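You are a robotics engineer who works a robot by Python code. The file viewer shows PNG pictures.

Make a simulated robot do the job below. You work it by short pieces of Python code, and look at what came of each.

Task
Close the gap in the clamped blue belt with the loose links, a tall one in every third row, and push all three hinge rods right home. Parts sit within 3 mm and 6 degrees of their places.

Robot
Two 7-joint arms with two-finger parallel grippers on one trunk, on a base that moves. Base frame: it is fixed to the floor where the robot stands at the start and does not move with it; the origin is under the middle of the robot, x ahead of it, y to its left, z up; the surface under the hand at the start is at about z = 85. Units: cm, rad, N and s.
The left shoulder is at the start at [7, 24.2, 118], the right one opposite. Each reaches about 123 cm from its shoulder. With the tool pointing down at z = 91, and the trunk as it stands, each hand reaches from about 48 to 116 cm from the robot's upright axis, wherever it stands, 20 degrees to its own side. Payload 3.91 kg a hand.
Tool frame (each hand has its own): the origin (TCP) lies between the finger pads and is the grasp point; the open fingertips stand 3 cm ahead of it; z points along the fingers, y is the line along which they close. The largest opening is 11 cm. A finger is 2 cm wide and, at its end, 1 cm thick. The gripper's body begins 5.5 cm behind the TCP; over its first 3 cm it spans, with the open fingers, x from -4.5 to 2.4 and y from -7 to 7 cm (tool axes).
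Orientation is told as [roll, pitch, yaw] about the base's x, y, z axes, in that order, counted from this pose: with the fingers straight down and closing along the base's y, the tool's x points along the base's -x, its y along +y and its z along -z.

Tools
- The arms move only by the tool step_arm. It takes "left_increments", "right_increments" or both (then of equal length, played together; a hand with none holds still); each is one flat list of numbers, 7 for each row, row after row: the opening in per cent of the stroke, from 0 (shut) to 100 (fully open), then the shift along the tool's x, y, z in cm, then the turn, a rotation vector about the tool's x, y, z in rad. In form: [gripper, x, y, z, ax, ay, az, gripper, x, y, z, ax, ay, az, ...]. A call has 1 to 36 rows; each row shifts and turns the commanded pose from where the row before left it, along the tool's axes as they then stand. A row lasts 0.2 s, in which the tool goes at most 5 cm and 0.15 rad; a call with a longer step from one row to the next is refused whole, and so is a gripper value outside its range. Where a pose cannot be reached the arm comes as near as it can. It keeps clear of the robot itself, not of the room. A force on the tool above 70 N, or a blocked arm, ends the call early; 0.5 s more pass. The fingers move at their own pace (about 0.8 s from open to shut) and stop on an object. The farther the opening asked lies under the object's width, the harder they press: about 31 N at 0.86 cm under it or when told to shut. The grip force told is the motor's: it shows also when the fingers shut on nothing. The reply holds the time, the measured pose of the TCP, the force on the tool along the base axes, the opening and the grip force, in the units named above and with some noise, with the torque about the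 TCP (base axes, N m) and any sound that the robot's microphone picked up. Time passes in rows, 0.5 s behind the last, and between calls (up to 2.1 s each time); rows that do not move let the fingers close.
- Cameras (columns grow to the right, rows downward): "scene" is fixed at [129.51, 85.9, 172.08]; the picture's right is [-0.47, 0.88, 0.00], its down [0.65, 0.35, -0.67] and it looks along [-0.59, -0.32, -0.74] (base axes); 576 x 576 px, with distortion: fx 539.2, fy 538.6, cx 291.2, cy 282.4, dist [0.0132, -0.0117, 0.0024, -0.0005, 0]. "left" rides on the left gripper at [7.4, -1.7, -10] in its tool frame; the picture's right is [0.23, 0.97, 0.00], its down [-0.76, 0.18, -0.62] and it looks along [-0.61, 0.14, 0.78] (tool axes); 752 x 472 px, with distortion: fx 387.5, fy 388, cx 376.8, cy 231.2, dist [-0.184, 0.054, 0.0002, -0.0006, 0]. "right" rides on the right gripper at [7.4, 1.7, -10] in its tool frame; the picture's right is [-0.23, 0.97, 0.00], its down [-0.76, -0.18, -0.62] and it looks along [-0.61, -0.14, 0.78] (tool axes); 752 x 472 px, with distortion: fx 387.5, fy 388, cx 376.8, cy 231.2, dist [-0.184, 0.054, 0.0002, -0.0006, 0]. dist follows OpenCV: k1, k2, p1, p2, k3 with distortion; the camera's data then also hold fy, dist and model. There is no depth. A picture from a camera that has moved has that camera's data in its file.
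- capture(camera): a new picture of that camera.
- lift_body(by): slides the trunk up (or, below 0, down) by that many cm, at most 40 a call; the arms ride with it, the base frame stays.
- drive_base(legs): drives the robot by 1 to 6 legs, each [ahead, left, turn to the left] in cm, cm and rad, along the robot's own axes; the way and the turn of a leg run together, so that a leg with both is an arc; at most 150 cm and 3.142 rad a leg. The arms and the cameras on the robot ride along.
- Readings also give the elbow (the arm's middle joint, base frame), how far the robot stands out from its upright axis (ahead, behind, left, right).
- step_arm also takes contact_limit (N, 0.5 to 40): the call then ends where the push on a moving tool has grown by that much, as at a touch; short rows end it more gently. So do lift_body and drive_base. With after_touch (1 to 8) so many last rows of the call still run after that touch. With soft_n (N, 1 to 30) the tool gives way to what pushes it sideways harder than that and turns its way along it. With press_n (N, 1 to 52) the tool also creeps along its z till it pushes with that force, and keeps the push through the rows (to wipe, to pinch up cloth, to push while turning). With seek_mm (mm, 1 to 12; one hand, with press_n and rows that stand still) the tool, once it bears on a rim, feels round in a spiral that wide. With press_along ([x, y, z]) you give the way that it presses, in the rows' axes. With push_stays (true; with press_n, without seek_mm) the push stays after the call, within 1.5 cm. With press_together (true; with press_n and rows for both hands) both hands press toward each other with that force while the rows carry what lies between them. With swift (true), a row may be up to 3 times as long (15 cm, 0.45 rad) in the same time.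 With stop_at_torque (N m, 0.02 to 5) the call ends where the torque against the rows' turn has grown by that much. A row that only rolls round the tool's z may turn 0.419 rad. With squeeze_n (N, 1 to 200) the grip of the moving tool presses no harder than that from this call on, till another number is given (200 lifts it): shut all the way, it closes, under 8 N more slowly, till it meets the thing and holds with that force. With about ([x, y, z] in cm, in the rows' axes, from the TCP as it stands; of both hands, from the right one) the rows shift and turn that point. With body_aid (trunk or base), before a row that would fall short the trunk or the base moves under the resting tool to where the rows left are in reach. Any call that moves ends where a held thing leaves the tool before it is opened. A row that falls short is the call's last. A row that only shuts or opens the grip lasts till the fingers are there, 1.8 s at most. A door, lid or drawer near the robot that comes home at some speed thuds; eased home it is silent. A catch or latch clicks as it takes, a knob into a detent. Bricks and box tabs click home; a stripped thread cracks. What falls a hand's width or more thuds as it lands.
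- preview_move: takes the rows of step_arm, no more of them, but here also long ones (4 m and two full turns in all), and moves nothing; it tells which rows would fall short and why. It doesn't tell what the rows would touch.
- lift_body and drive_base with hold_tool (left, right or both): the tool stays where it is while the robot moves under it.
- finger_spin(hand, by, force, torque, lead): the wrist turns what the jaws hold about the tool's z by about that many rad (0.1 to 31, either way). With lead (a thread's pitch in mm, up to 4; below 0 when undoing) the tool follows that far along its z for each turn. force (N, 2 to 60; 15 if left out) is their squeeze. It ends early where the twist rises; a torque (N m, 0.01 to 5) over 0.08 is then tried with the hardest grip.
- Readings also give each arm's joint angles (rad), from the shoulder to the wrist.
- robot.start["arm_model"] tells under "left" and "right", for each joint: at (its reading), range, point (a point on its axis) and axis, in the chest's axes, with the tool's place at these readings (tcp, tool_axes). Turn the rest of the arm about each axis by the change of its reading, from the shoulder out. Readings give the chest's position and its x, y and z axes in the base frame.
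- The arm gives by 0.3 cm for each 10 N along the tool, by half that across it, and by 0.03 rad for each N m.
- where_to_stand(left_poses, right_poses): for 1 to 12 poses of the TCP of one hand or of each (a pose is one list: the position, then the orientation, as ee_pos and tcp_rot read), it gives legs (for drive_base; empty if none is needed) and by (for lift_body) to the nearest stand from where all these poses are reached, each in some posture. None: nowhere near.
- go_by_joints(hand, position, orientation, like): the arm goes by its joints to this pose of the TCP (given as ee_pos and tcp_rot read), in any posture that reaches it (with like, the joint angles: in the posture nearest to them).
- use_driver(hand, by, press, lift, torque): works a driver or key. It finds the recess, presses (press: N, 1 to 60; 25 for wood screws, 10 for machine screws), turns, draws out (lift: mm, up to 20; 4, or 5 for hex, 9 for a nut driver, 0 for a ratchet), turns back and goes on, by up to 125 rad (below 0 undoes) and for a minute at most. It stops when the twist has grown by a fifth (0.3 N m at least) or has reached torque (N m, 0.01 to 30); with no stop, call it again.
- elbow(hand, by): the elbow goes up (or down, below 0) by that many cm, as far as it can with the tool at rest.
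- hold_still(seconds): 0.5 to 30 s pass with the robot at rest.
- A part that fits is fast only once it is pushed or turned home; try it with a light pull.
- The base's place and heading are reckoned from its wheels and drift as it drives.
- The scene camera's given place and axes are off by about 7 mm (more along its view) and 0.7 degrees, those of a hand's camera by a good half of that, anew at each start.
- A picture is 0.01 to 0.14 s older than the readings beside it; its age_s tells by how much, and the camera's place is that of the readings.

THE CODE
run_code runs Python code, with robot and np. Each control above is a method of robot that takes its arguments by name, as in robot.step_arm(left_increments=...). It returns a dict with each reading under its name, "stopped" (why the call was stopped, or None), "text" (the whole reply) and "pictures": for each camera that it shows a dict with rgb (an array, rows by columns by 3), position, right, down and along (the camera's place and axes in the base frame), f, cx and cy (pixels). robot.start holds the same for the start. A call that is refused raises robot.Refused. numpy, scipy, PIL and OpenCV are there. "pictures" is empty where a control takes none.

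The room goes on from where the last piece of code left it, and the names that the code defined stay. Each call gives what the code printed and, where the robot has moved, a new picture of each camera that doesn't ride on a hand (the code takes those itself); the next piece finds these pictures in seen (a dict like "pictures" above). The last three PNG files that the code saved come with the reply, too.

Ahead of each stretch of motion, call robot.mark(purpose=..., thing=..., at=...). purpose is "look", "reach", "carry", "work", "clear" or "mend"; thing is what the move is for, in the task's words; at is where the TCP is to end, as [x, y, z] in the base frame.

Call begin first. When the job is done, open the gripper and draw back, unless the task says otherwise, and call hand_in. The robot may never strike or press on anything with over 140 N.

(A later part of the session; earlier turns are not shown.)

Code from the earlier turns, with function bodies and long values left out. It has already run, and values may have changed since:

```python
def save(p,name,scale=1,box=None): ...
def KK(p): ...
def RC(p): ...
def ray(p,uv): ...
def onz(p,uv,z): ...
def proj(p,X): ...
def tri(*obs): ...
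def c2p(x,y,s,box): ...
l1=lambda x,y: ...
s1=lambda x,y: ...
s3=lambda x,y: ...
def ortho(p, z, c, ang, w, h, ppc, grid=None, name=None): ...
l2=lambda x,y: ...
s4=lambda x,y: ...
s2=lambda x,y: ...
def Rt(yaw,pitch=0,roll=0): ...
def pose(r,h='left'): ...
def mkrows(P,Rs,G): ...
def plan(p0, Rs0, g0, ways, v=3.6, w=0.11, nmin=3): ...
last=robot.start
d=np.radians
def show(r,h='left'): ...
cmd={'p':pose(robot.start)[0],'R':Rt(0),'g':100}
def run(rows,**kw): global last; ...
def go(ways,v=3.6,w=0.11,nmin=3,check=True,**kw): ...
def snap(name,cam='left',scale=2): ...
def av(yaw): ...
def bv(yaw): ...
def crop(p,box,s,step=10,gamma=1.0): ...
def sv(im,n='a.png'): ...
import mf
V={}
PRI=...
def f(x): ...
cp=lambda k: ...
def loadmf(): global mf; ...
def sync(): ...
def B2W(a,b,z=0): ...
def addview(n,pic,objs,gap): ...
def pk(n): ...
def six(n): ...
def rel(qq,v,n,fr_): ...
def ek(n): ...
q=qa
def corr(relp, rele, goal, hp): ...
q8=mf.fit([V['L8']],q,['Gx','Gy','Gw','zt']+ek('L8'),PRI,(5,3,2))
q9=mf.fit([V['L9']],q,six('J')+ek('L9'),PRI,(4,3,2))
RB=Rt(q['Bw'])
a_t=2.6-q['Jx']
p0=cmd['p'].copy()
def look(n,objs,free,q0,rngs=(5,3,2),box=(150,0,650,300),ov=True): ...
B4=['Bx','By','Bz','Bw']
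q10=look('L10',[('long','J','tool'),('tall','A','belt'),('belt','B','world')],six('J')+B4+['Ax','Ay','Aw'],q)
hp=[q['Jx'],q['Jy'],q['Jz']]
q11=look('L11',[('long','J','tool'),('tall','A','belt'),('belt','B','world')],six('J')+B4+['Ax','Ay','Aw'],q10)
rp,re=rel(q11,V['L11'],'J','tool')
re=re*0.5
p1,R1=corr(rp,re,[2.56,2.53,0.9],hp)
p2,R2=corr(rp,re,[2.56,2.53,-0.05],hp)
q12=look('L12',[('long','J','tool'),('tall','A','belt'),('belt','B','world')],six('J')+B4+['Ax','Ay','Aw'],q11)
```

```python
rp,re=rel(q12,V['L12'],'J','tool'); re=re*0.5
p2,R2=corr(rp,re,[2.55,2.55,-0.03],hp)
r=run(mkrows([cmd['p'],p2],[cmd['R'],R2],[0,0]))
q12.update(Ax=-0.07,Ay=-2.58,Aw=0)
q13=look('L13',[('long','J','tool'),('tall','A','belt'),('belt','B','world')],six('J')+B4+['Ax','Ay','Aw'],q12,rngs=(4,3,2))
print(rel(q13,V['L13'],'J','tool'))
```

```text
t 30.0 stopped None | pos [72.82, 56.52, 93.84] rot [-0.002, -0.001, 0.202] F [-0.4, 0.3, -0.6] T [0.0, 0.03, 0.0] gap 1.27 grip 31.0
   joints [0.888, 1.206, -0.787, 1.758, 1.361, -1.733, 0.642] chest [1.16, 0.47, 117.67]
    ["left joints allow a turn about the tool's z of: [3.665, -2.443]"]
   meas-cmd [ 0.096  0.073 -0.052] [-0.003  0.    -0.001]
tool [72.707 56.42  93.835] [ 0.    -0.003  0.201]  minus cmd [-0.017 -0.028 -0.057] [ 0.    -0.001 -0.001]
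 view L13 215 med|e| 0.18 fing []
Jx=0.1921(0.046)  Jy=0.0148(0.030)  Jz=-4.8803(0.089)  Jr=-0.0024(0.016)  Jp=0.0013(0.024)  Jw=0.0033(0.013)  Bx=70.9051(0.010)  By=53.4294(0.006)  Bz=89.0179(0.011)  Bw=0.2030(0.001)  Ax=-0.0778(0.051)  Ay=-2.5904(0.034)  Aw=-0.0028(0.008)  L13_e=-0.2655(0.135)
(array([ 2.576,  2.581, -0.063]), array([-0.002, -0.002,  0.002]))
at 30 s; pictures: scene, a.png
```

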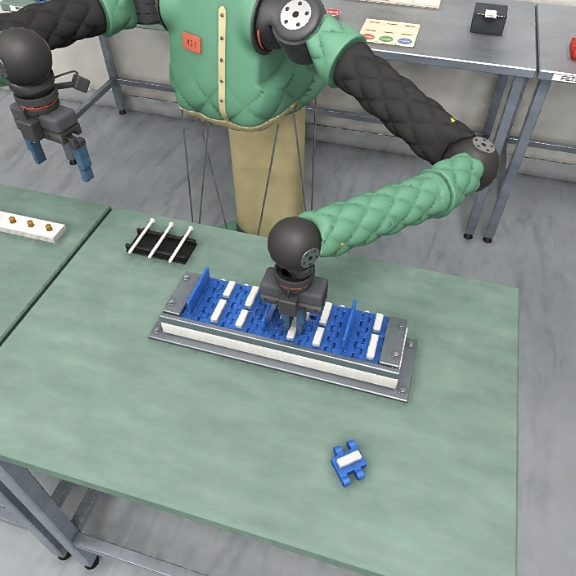

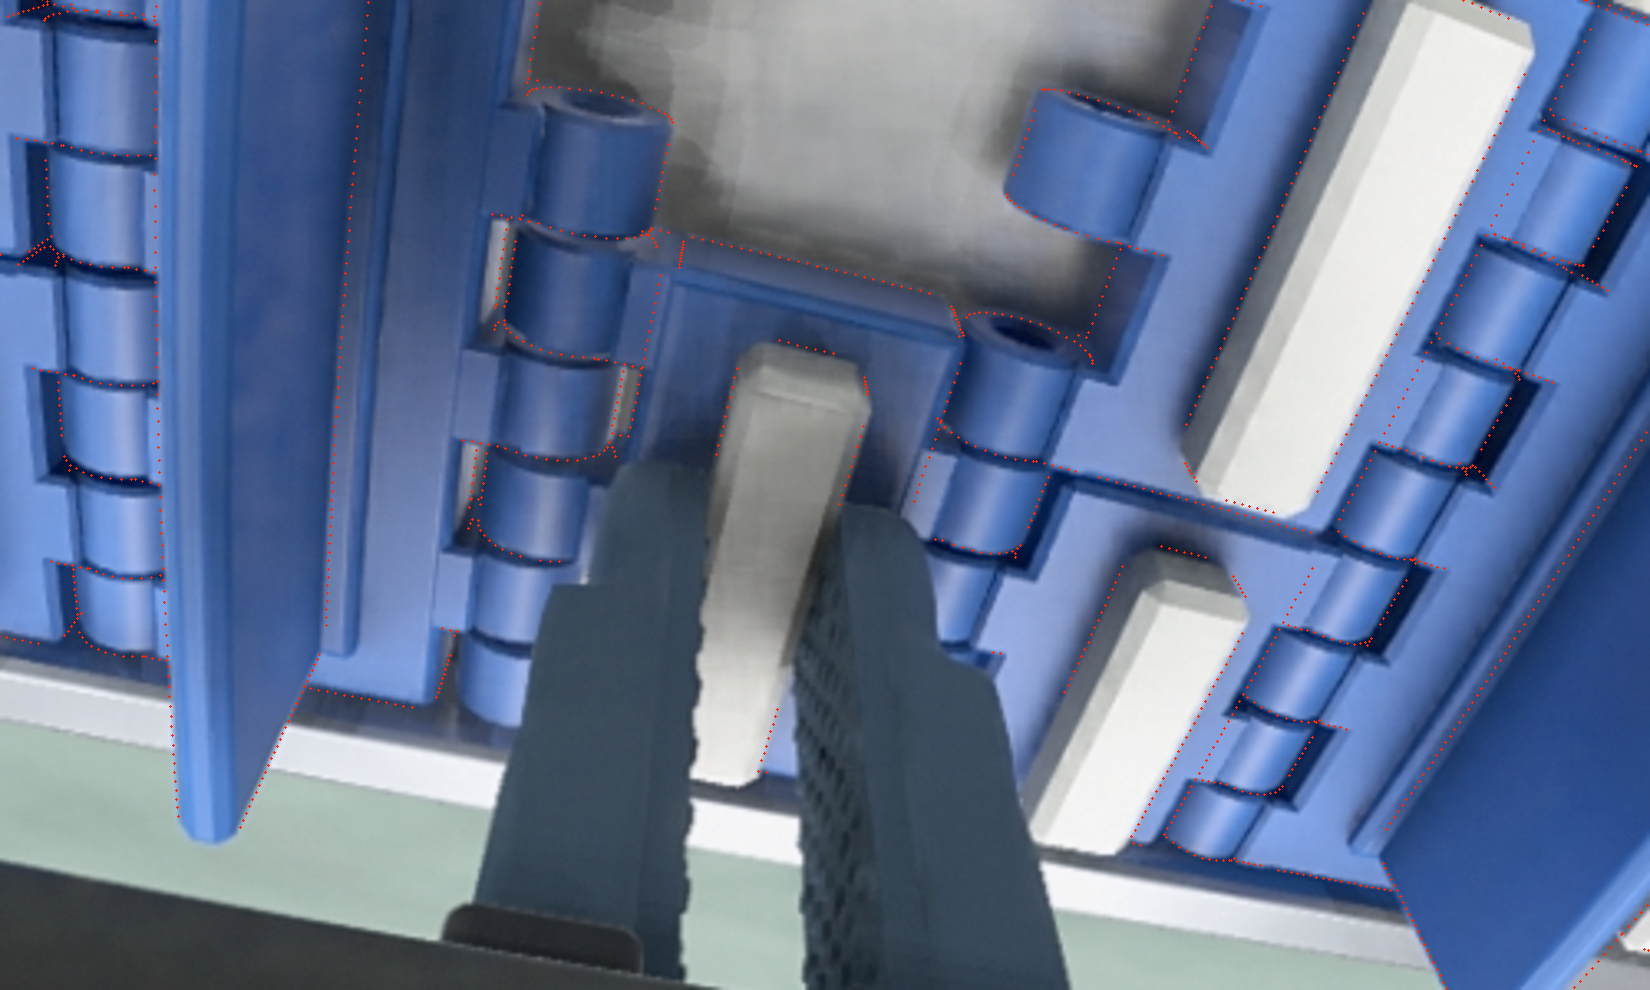

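```python
gK=np.array([q['Kx'],q['Ky'],89.65]); RK=Rt(q['Kw'])
def wayK(p0): return [(p0+[0.2,0.1,3],RB,26),(p0+[5,4,5.5],Rt(d(0)),32),(gK+[-3,-3,7],Rt(d(-31)),38),(gK+[0,0,2.2],RK,38)]
rows=plan(cmd['p'],cmd['R'],24,wayK(cmd['p'])+[(gK,RK,24)],v=3.2)
t=robot.preview_move(left_increments=rows)['text']; print(t)
robot.mark(purpose='clear',thing='long flat link',at=[float(x) for x in cmd['p']+[0,0,3]])
r=run([0,0,-0.06,0,0,0,0]+[14,0,0,0,0,0,0]+[23,0,0,0,0,0,0])
q13.update(Cx=2.58,Cy=2.55,Cz=0,Cw=0)
q14=look('L14',[('long','C','belt'),('tall','A','belt'),('belt','B','world')],B4+['Ax','Ay','Aw','Cx','Cy','Cw'],q13,rngs=(3,2))
if 'every row' in t:
    robot.mark(purpose='reach',thing='short flat link',at=[float(x) for x in gK])
    go(wayK(cmd['p'].copy()),v=3.2)
    q15=look('L15',[('short','K','table')],['Kx','Ky','Kw','zt'],q,box=(200,0,600,300),ov=False)
    mf.overlay(V['L15'],q15,(200,0,600,300),3.3,'b.png',gamma=0.8)
```

```text
every row is in reach
t 31.2 stopped None | pos [72.78, 56.44, 93.82] rot [-0.002, 0.001, 0.202] F [0.1, -0.5, 0.1] T [-0.01, 0.0, 0.03] gap 2.48 grip 0.1
   joints [0.89, 1.204, -0.787, 1.756, 1.363, -1.735, 0.642] chest [1.15, 0.46, 117.67]
    ["left joints allow a turn about the tool's z of: [3.665, -2.443]"]
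   meas-cmd [ 0.061  0.079 -0.015] [-0.003  0.004  0.001]
tool [72.744 56.354 93.84 ] [-0.001 -0.002  0.201]  minus cmd [ 0.024 -0.007  0.005] [-0.002  0.001 -0.   ]
 view L14 216 med|e| 0.22 fing []
Bx=70.9493(0.010)  By=53.4687(0.007)  Bz=89.0433(0.011)  Bw=0.2036(0.001)  Ax=-0.0831(0.056)  Ay=-2.5834(0.033)  Aw=-0.0018(0.008)  Cx=2.5532(0.037)  Cy=2.4761(0.019)  Cw=0.0007(0.012)  L14_e=-0.2014(0.138)
t 34.3 stopped None | pos [90.14, 75.88, 91.85] rot [0.002, 0.0, -0.661] F [-0.6, -0.5, 0.4] T [-0.01, -0.02, 0.01] gap 4.08 grip 0.1
   joints [1.182, 0.927, -0.892, 0.904, 1.159, -1.691, -0.789] chest [1.13, 0.46, 118.05]
    ["left joints allow a turn about the tool's z of: [2.094, -3.84]"]
   meas-cmd [ 0.189 -0.031 -0.   ] [ 0.002 -0.001  0.002]
tool [90.054 75.995 91.789] [ 0.002 -0.001 -0.658]  minus cmd [ 0.103  0.084 -0.061] [ 0.001 -0.002  0.005]
 view L15 106 med|e| 0.14 fing []
Kx=89.9006(0.032)  Ky=76.0467(0.016)  Kw=-0.6557(0.005)  zt=84.9589(0.073)  L15_e=0.1438(0.188)
at 34 s; pictures: scene, a.png, b.png
```

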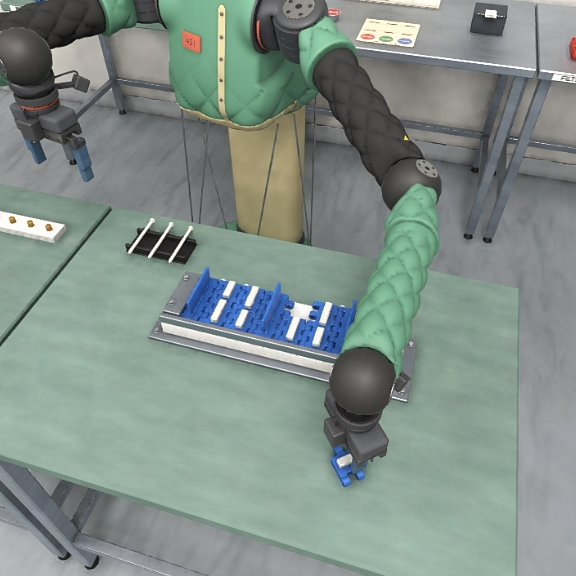

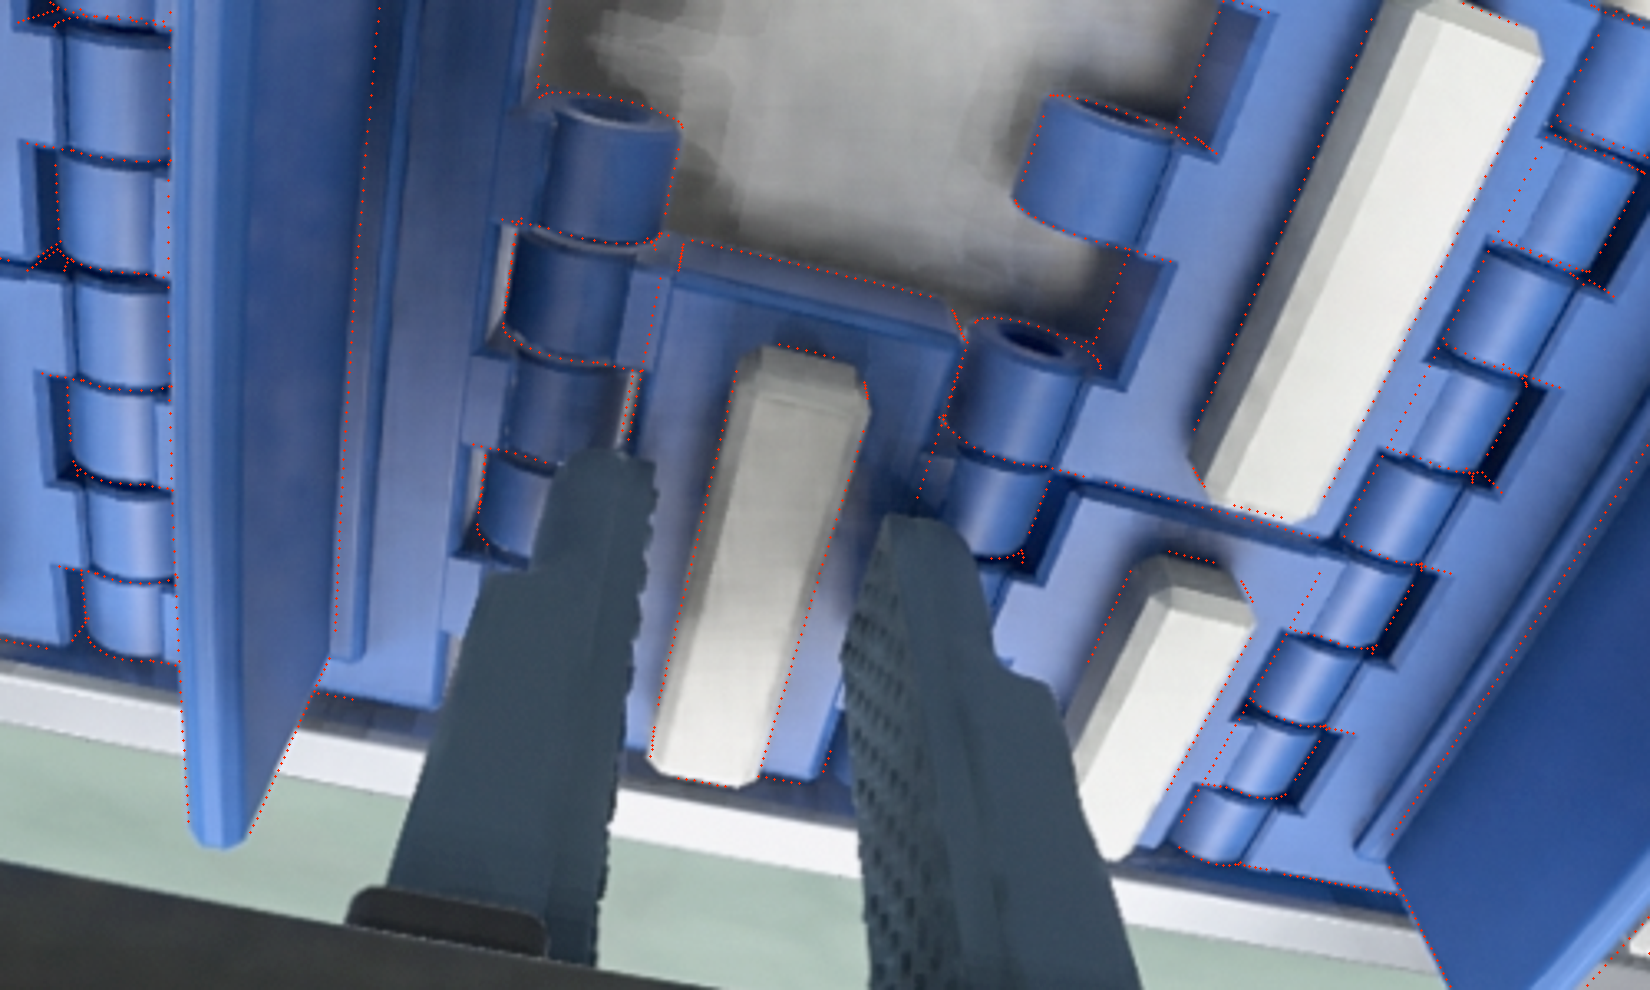

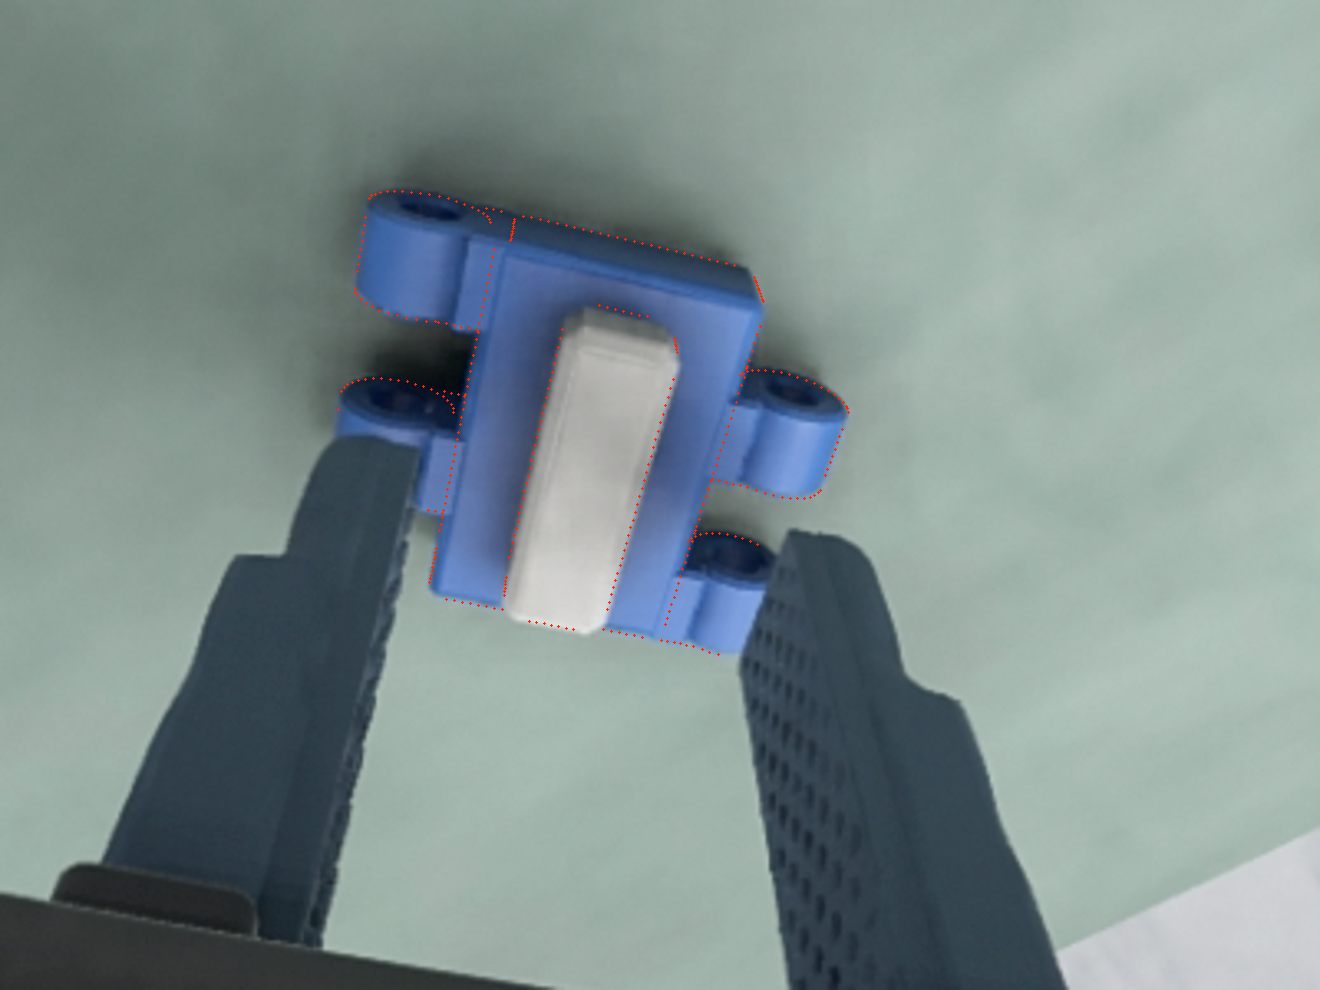

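```python
gK=np.array([q15['Kx'],q15['Ky'],q15['zt']+1.5+0.15+3]); RK=Rt(q15['Kw'])
rows=plan(cmd['p'],cmd['R'],cmd['g'],[(gK,RK,24)],v=0.8)
r=run(rows+[24,0,0,0,0,0,0]+[0,0,0,0,0,0,0]*2)
q.update(Mx=0,My=0,Mz=-4.7,Mr=0,Mp=0,Mw=0,Cx=2.55,Cy=2.48,Cz=0,Cw=0,Ax=-0.08,Ay=-2.585); PRI.update(Mr=(0,0.02),Mp=(0,0.03),Mw=(0,0.02))
q16=look('L16',[('short','M','tool')],six('M'),q,ov=False)
assert 1.1<r['left_finger_gap']<1.5 and abs(q16['Mz']+4.7)<0.3
q.update({k:q16[k] for k in six('M')}); PRI.update({k:(q[k],0.1) for k in ('Mx','My','Mz')})
a_t=-3.29-q['Mx']; zM=89-q['Mz']
robot.mark(purpose='carry',thing='short flat link',at=[float(x) for x in B2W(a_t,2.52,zM)])
p0=cmd['p'].copy()
go([(p0+[-0.4,-0.5,4],Rt(q15['Kw']+0.05),0),(B2W(13,7,99),Rt(d(-5)),0),(B2W(1,2.7,98.8),Rt(q['Bw']-0.01),0),(B2W(a_t+0.1,2.52,zM+2.9),RB,0),(B2W(a_t,2.52,zM+2.1),RB,0)],v=3.2)
OB=[('long','C','belt'),('tall','A','belt'),('belt','B','world')]
q17=look('L17',[('short','M','tool')]+OB,six('M')+B4+['Ax','Ay','Aw','Cx','Cy','Cw'],q)
print(rel(q17,V['L17'],'M','tool'))
```

```text
t 36.1 stopped None | pos [90.18, 76.01, 89.65] rot [-0.008, 0.004, -0.661] F [0.9, -0.1, 0.1] T [-0.01, -0.03, 0.01] gap 1.26 grip 30.8
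   joints [1.161, 0.916, -0.888, 0.883, 1.157, -1.67, -0.801] chest [1.13, 0.46, 118.05]
    ["left joints allow a turn about the tool's z of: [2.094, -3.84]"]
   meas-cmd [ 0.279 -0.037  0.041] [-0.004  0.008 -0.005]
tool [89.945 75.984 89.524] [-0.005  0.002 -0.661]  minus cmd [ 0.044 -0.063 -0.085] [-0.003  0.005 -0.006]
 view L16 58 med|e| 0.12 fing []
Mx=0.0731(0.045)  My=0.0157(0.019)  Mz=-4.6000(0.077)  Mr=0.0026(0.012)  Mp=0.0036(0.022)  Mw=-0.0047(0.008)  L16_e=0.0243(0.272)
t 39.7 stopped None | pos [67.09, 55.28, 95.88] rot [-0.004, -0.003, 0.202] F [0.2, 0.1, -0.1] T [-0.02, 0.04, 0.0] gap 1.26 grip 30.9
   joints [0.829, 1.304, -0.742, 1.904, 1.424, -1.719, 0.714] chest [1.12, 0.5, 117.64]
    ["left joints allow a turn about the tool's z of: [3.665, -2.269]"]
   meas-cmd [-0.077  0.002  0.18 ] [-0.003 -0.004 -0.002]
tool [67.019 55.156 95.734] [ 0.001 -0.003  0.203]  minus cmd [-0.148 -0.123  0.034] [ 0.001 -0.003 -0.001]
 view L17 297 med|e| 0.25 fing []
Mx=0.0800(0.000)  My=0.0055(0.000)  Mz=-4.5995(0.000)  Mr=0.0038(0.000)  Mp=0.0052(0.000)  Mw=-0.0077(0.000)  Bx=70.9046(0.000)  By=53.4457(0.000)  Bz=88.9004(0.000)  Bw=0.2019(0.000)  Ax=-0.0686(0.000)  Ay=-2.6929(0.000)  Aw=-0.0034(0.000)  Cx=598756168.3132(0.000)  Cy=19514.0489(0.000)  Cw=6992.8183(0.000)  L17_e=-0.2596(0.000)
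(array([-3.369,  2.463,  2.235]), array([ 0.004,  0.002, -0.007]))
at 40 s; pictures: scene, a.png
```

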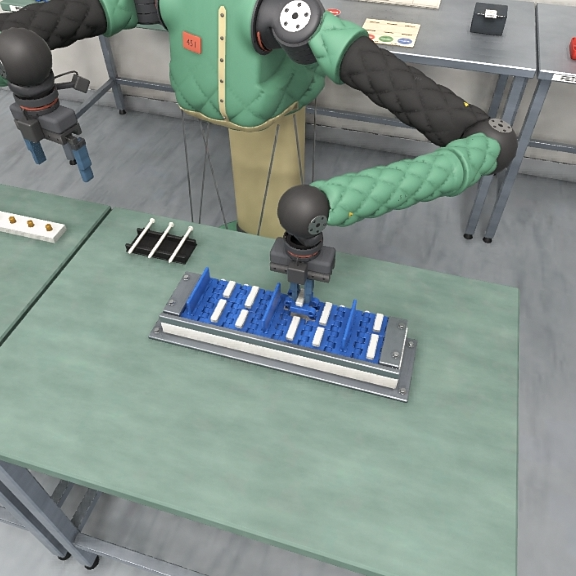

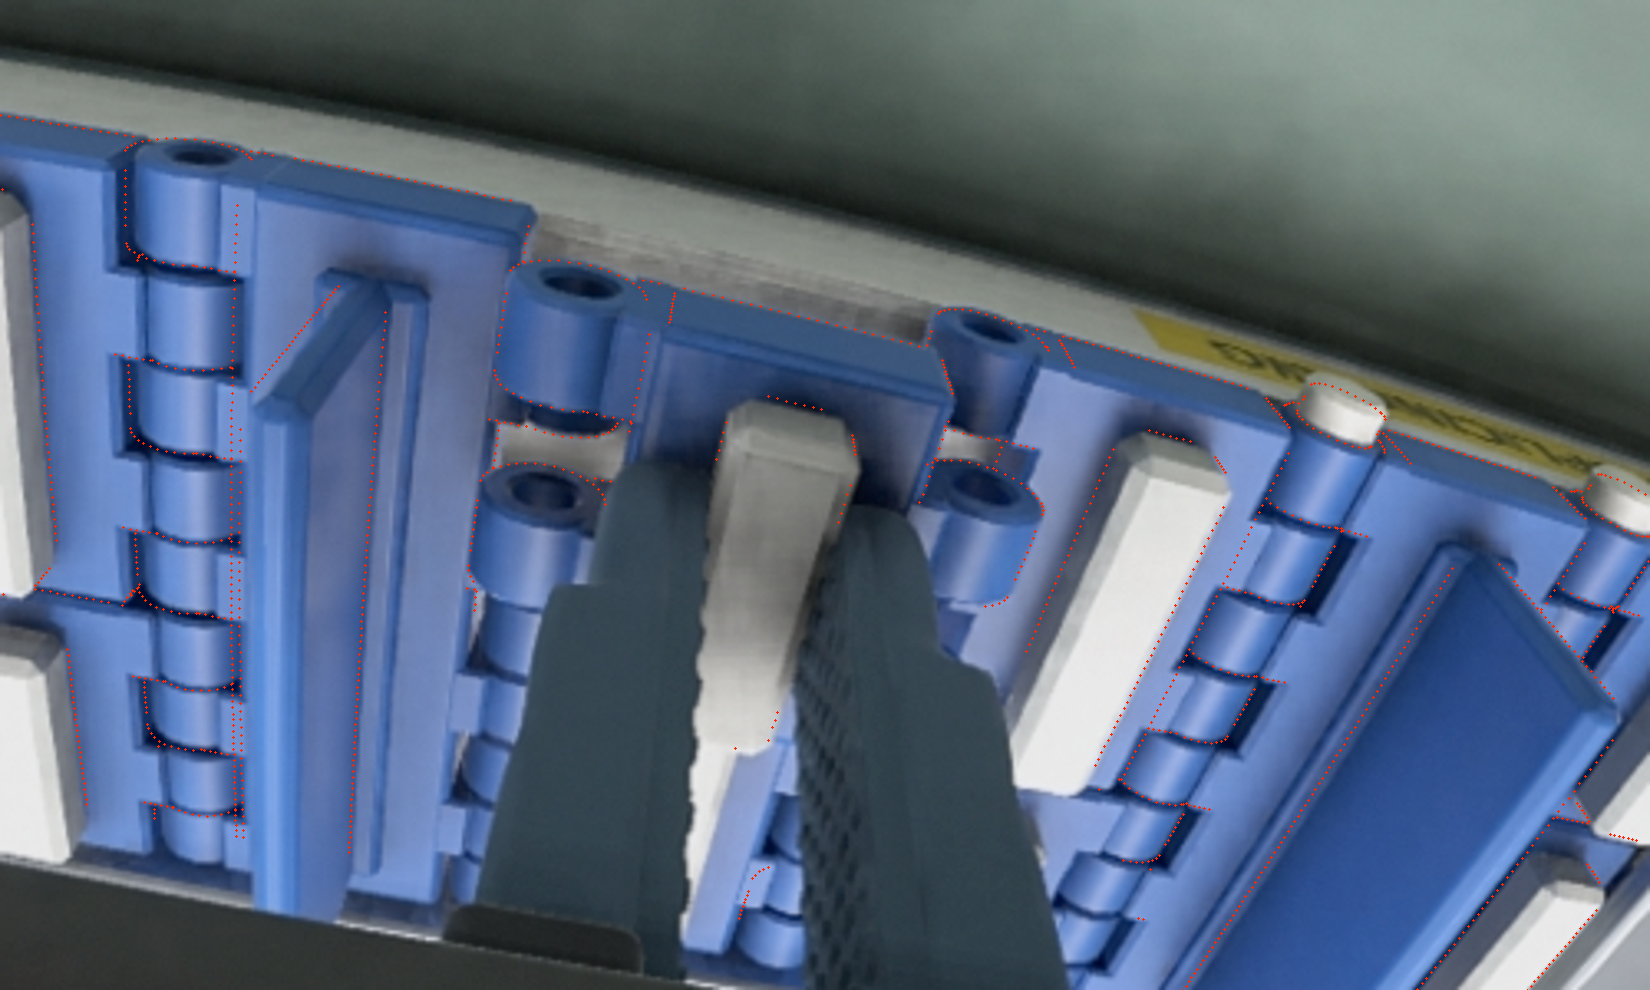

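```python
PRI.update(Ax=(-0.08,0.03),Ay=(-2.585,0.02),Aw=(0,0.003),Cx=(2.55,0.03),Cy=(2.48,0.03),Cw=(0,0.005))
q17.update({k:PRI[k][0] for k in ['Ax','Ay','Aw','Cx','Cy','Cw']})
q17=mf.fit([V['L17']],q17,six('M')+B4+['Ax','Ay','Aw']+ek('L17'),PRI,(3,2,2))
rp,re=rel(q17,V['L17'],'M','tool'); print(rp,re)
mf.overlay(V['L17'],q17,(150,0,650,300),3.3,'b.png',gamma=0.8)
hp=[q['Mx'],q['My'],q['Mz']]
assert np.linalg.norm(rp-[-3.37,2.46,2.23])<0.15
p1,R1=corr(rp,re*0.8,[-3.29,2.51,1.75],hp); p2,R2=corr(rp,re*0.8,[-3.29,2.51,0.25],hp)
r=go([(p1,R1,0),(p2,R2,0)],v=0.42,contact_limit=5)
q18=look('L18',[('short','M','tool')]+OB,six('M')+B4+['Ax','Ay','Aw'],q17,rngs=(4,3,2))
print(rel(q18,V['L18'],'M','tool'))
```

```text
view L17 295 med|e| 0.22 fing []
Mx=0.0832(0.041)  My=-0.0020(0.049)  Mz=-4.6048(0.089)  Mr=0.0041(0.018)  Mp=0.0013(0.027)  Mw=-0.0068(0.011)  Bx=70.8988(0.010)  By=53.4448(0.010)  Bz=88.9072(0.017)  Bw=0.2017(0.001)  Ax=-0.0711(0.018)  Ay=-2.5866(0.019)  Aw=-0.0001(0.003)  L17_e=-0.2341(0.119)
[-3.36   2.455  2.223] [ 0.005 -0.002 -0.006]
t 41.5 stopped None | pos [67.32, 55.32, 93.79] rot [-0.003, -0.003, 0.214] F [-0.3, -0.7, -1.5] T [0.04, 0.04, -0.03] gap 1.26 grip 30.8
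   joints [0.803, 1.3, -0.75, 1.894, 1.407, -1.688, 0.714] chest [1.07, 0.48, 117.64]
    ["left joints allow a turn about the tool's z of: [3.665, -2.269]"]
   meas-cmd [0.24  0.078 0.028] [ 0.    -0.001  0.007]
tool [67.222 55.409 93.865] [-0.001 -0.001  0.212]  minus cmd [0.141 0.167 0.103] [0.002 0.001 0.005]
 view L18 247 med|e| 0.16 fing []
Mx=0.0835(0.040)  My=0.0222(0.033)  Mz=-4.5997(0.089)  Mr=0.0022(0.017)  Mp=0.0087(0.025)  Mw=-0.0081(0.011)  Bx=70.9210(0.009)  By=53.5202(0.008)  Bz=89.1520(0.013)  Bw=0.2019(0.001)  Ax=-0.0474(0.019)  Ay=-2.5843(0.019)  Aw=-0.0002(0.003)  L18_e=-0.2831(0.133)
(array([-3.158,  2.611,  0.114]), array([0.001, 0.008, 0.002]))
at 42 s; pictures: scene, b.png, a.png
```

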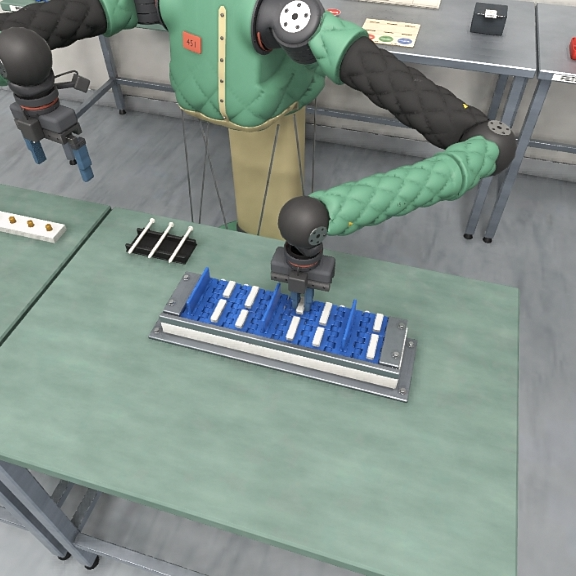

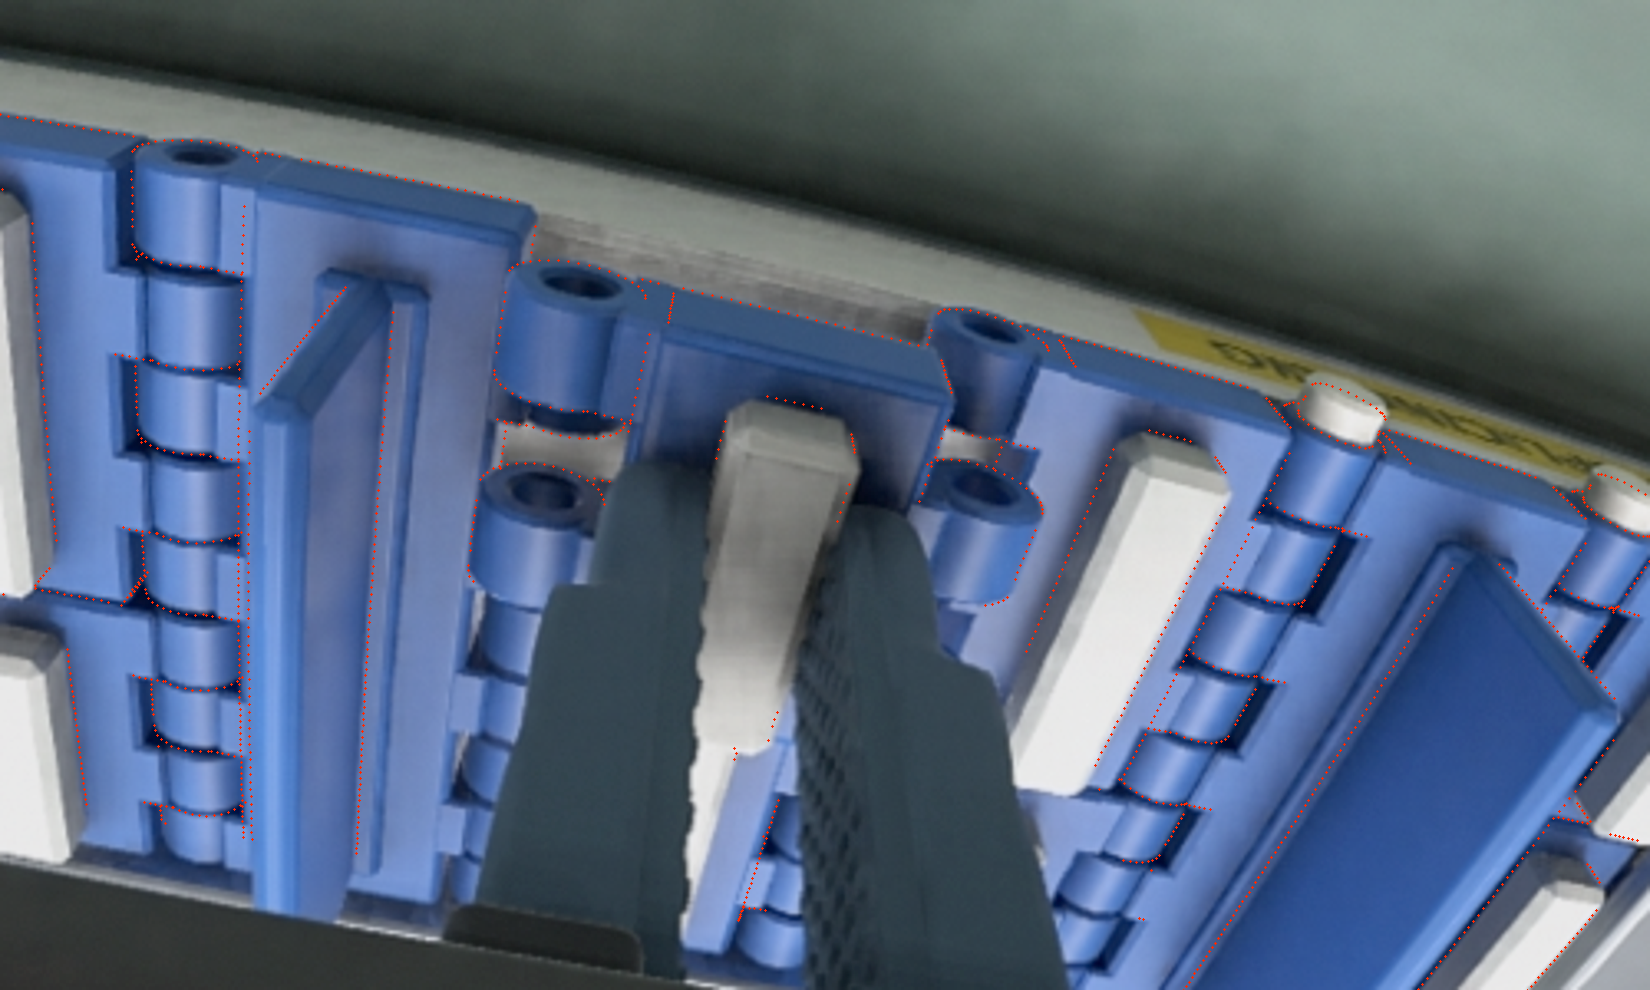

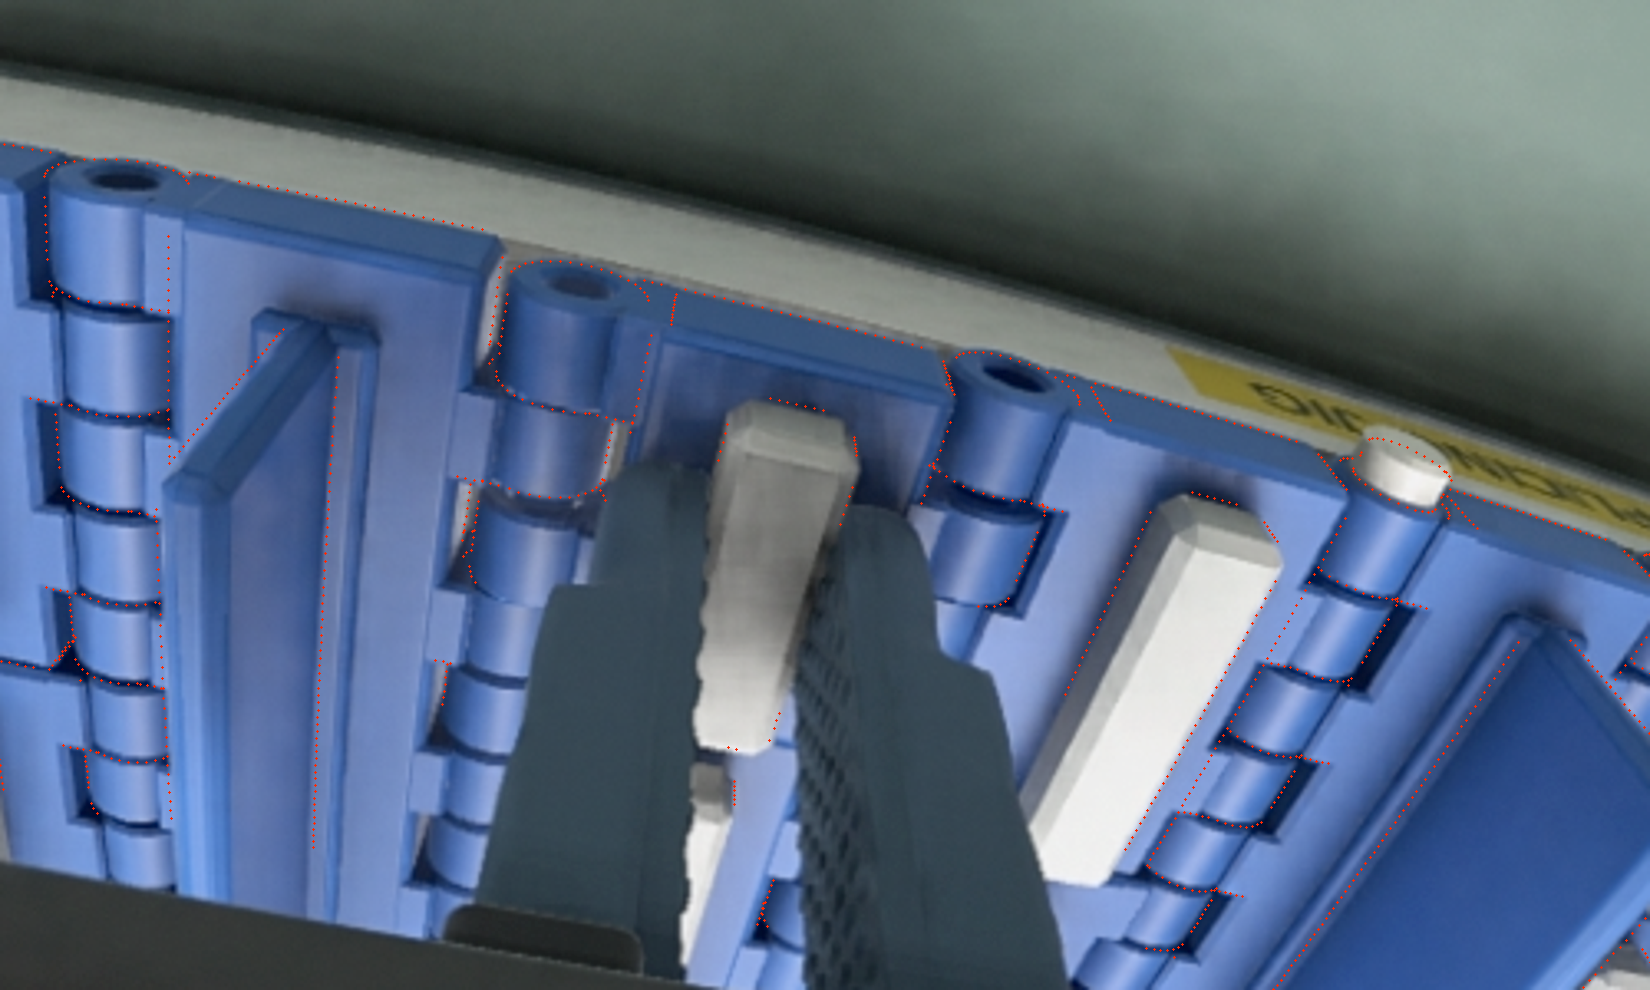

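```python
rp,re=rel(q18,V['L18'],'M','tool')
p2,R2=corr(rp,re*0.3,[-3.22,2.53,-0.03],hp)
r=run(mkrows([cmd['p'],p2],[cmd['R'],R2],[0,0]))
q19=look('L19',[('short','M','tool')]+OB,six('M')+B4+['Ax','Ay','Aw'],q18,rngs=(4,3,2))
print(rel(q19,V['L19'],'M','tool'))
# rods from the scene camera
S=mf.cpic(V['S0'],q)
for z in (87.0,87.5,88.0):
    print(z,[np.round(onz(S,s2(*u),z)[:2],2) for u in [(448,125),(678,175),(908,218),(172,515),(410,568),(657,622)]])
```

```text
t 42.0 stopped None | pos [67.23, 55.21, 93.56] rot [-0.003, -0.003, 0.212] F [1.2, 0.4, -0.1] T [0.02, 0.0, -0.02] gap 1.26 grip 30.9
   joints [0.799, 1.302, -0.75, 1.899, 1.407, -1.684, 0.717] chest [1.1, 0.49, 117.64]
    ["left joints allow a turn about the tool's z of: [3.665, -2.269]"]
   meas-cmd [ 0.064 -0.107 -0.161] [-0.002 -0.     0.001]
tool [67.189 55.195 93.616] [-0.    -0.004  0.211]  minus cmd [ 0.023 -0.122 -0.105] [ 0.001 -0.    -0.   ]
 view L19 234 med|e| 0.19 fing []
Mx=0.0865(0.040)  My=-0.0074(0.045)  Mz=-4.6034(0.093)  Mr=0.0026(0.018)  Mp=0.0058(0.027)  Mw=-0.0075(0.011)  Bx=70.9350(0.009)  By=53.4175(0.008)  Bz=89.0292(0.012)  Bw=0.2011(0.001)  Ax=-0.0465(0.019)  Ay=-2.5847(0.020)  Aw=-0.0002(0.003)  L19_e=-0.2443(0.132)
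(array([-3.212,  2.483, -0.016]), array([0.002, 0.002, 0.003]))
87.0 [array([57.13,  9.75]), array([56.2 , 14.73]), array([55.12, 19.51]), array([68.58, 12.18]), array([67.62, 17.04]), array([66.62, 21.98])]
87.5 [array([57.55, 10.19]), array([56.63, 15.14]), array([55.55, 19.9 ]), array([68.94, 12.62]), array([67.98, 17.44]), array([66.98, 22.35])]
88.0 [array([57.98, 10.64]), array([57.06, 15.56]), array([55.99, 20.29]), array([69.3 , 13.05]), array([68.35, 17.84]), array([67.35, 22.73])]
at 42 s; pictures: scene, a.png
```

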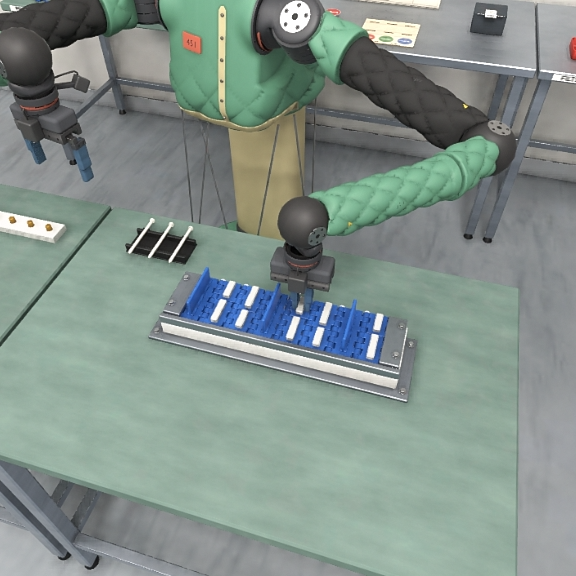

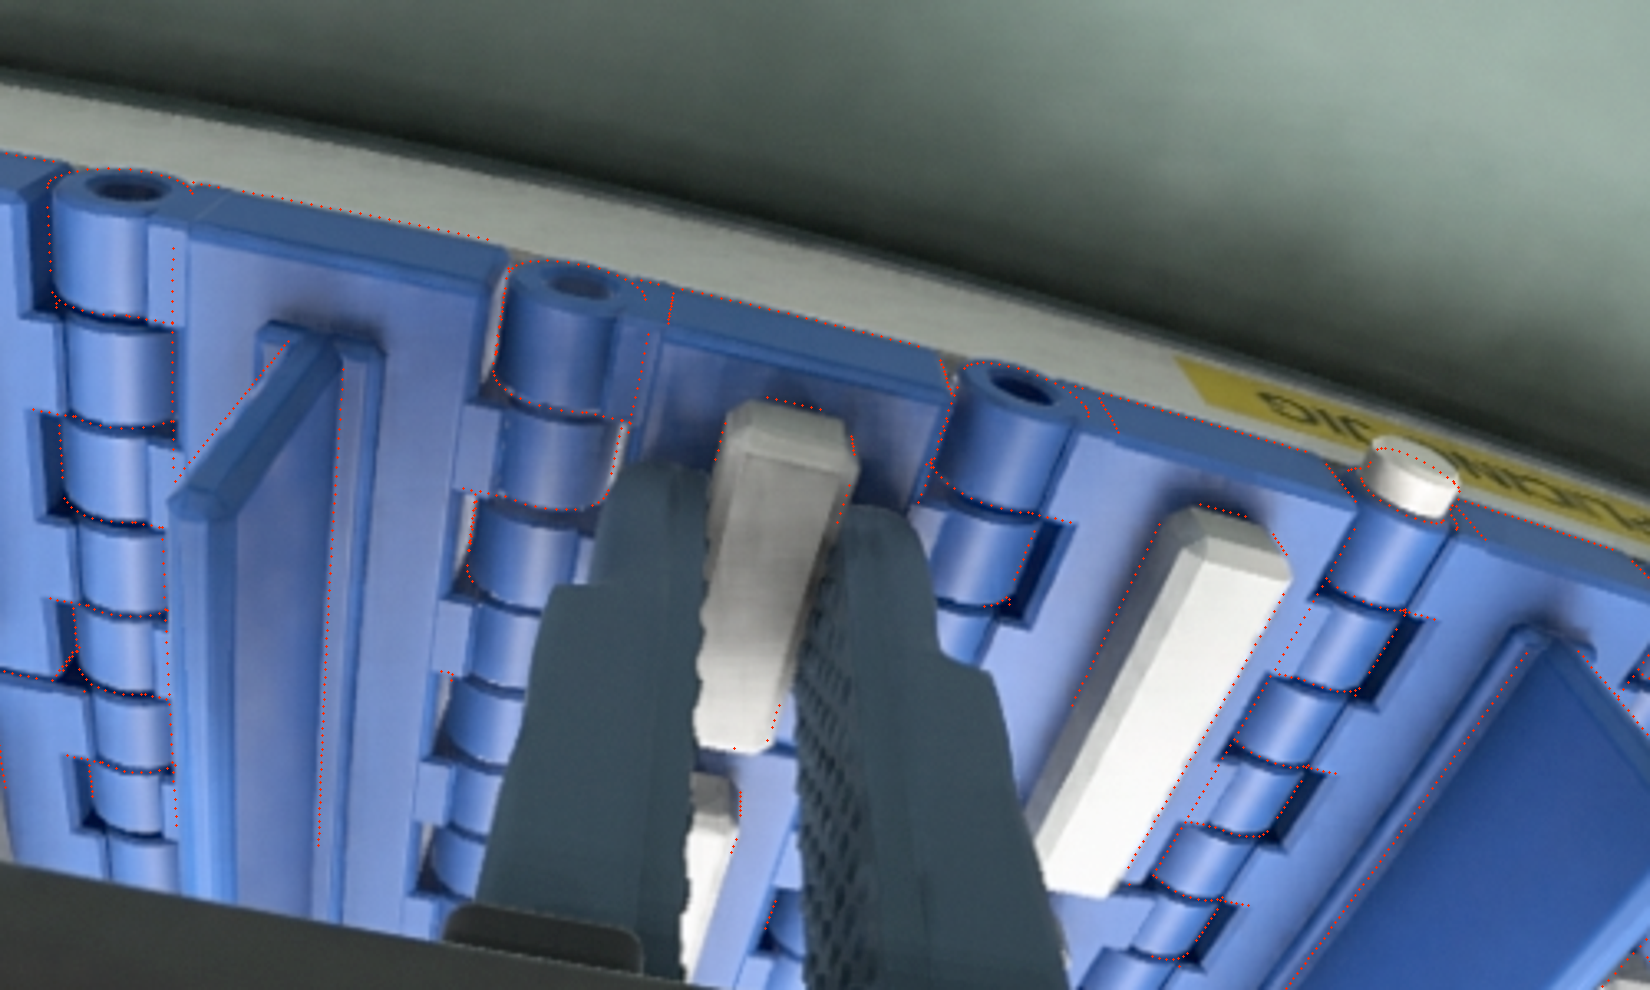

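```python
robot.mark(purpose='clear',thing='short flat link',at=[float(x) for x in cmd['p']+[0,0,3]])
r=run([0,0,0.02,0,0,0,0]+[14,0,0,0,0,0,0]+[23,0,0,0,0,0,0])
q19.update(Dx=-3.21,Dy=2.49,Dz=0,Dw=0)
OB=[('short','D','belt'),('long','C','belt'),('tall','A','belt'),('belt','B','world')]
q20=look('L20',OB,B4+['Ax','Ay','Aw','Dx','Dy','Dw'],q19,rngs=(3,2))
robot.mark(purpose='reach',thing='first hinge rod',at=[60.6,21.0,89.8])
p0=cmd['p'].copy()
go([(p0+[-0.5,-0.1,2.8],RB,28),(B2W(-9,-2,99.5),RB,40),(np.array([58.4,24,99]),RB,55),(np.array([58.4,20.5,97]),RB,55)],v=3.4)
L21=sync(); save(L21,'b.png',2)
```

```text
t 42.9 stopped None | pos [67.25, 55.27, 93.59] rot [-0.003, -0.001, 0.212] F [-0.6, 1.0, 0.5] T [-0.02, 0.0, -0.01] gap 2.5 grip 0.1
   joints [0.801, 1.302, -0.75, 1.895, 1.408, -1.686, 0.716] chest [1.09, 0.49, 117.64]
    ["left joints allow a turn about the tool's z of: [3.665, -2.269]"]
   meas-cmd [ 0.065  0.056 -0.026] [-0.003  0.002  0.001]
tool [67.106 55.315 93.654] [-0.002 -0.002  0.212]  minus cmd [-0.079  0.101  0.038] [-0.002  0.001  0.001]
 view L20 258 med|e| 0.20 fing []
Bx=70.8706(0.009)  By=53.4702(0.008)  Bz=89.1258(0.013)  Bw=0.2023(0.001)  Ax=-0.0444(0.019)  Ay=-2.5844(0.020)  Aw=-0.0002(0.003)  Dx=-3.2726(0.018)  Dy=2.5365(0.022)  Dw=0.0028(0.011)  L20_e=-0.2429(0.129)
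t 46.5 stopped None | pos [58.42, 20.38, 96.88] rot [0.001, 0.002, 0.205] F [-1.0, 0.3, 0.0] T [0.02, 0.0, 0.03] gap 6.0 grip 0.1
   joints [1.166, 0.932, -1.127, 2.274, 1.45, -1.808, 1.482] chest [1.24, 0.2, 117.4]
    ["left joints allow a turn about the tool's z of: [4.363, -1.571]"]
   meas-cmd [ 0.02 -0.12 -0.12] [0.001 0.002 0.001]
tool [58.433 20.46  96.93 ] [0.001 0.    0.207]  minus cmd [ 0.033 -0.04  -0.07 ] [0.001 0.    0.003]
at 46 s; pictures: scene, a.png, b.png
```

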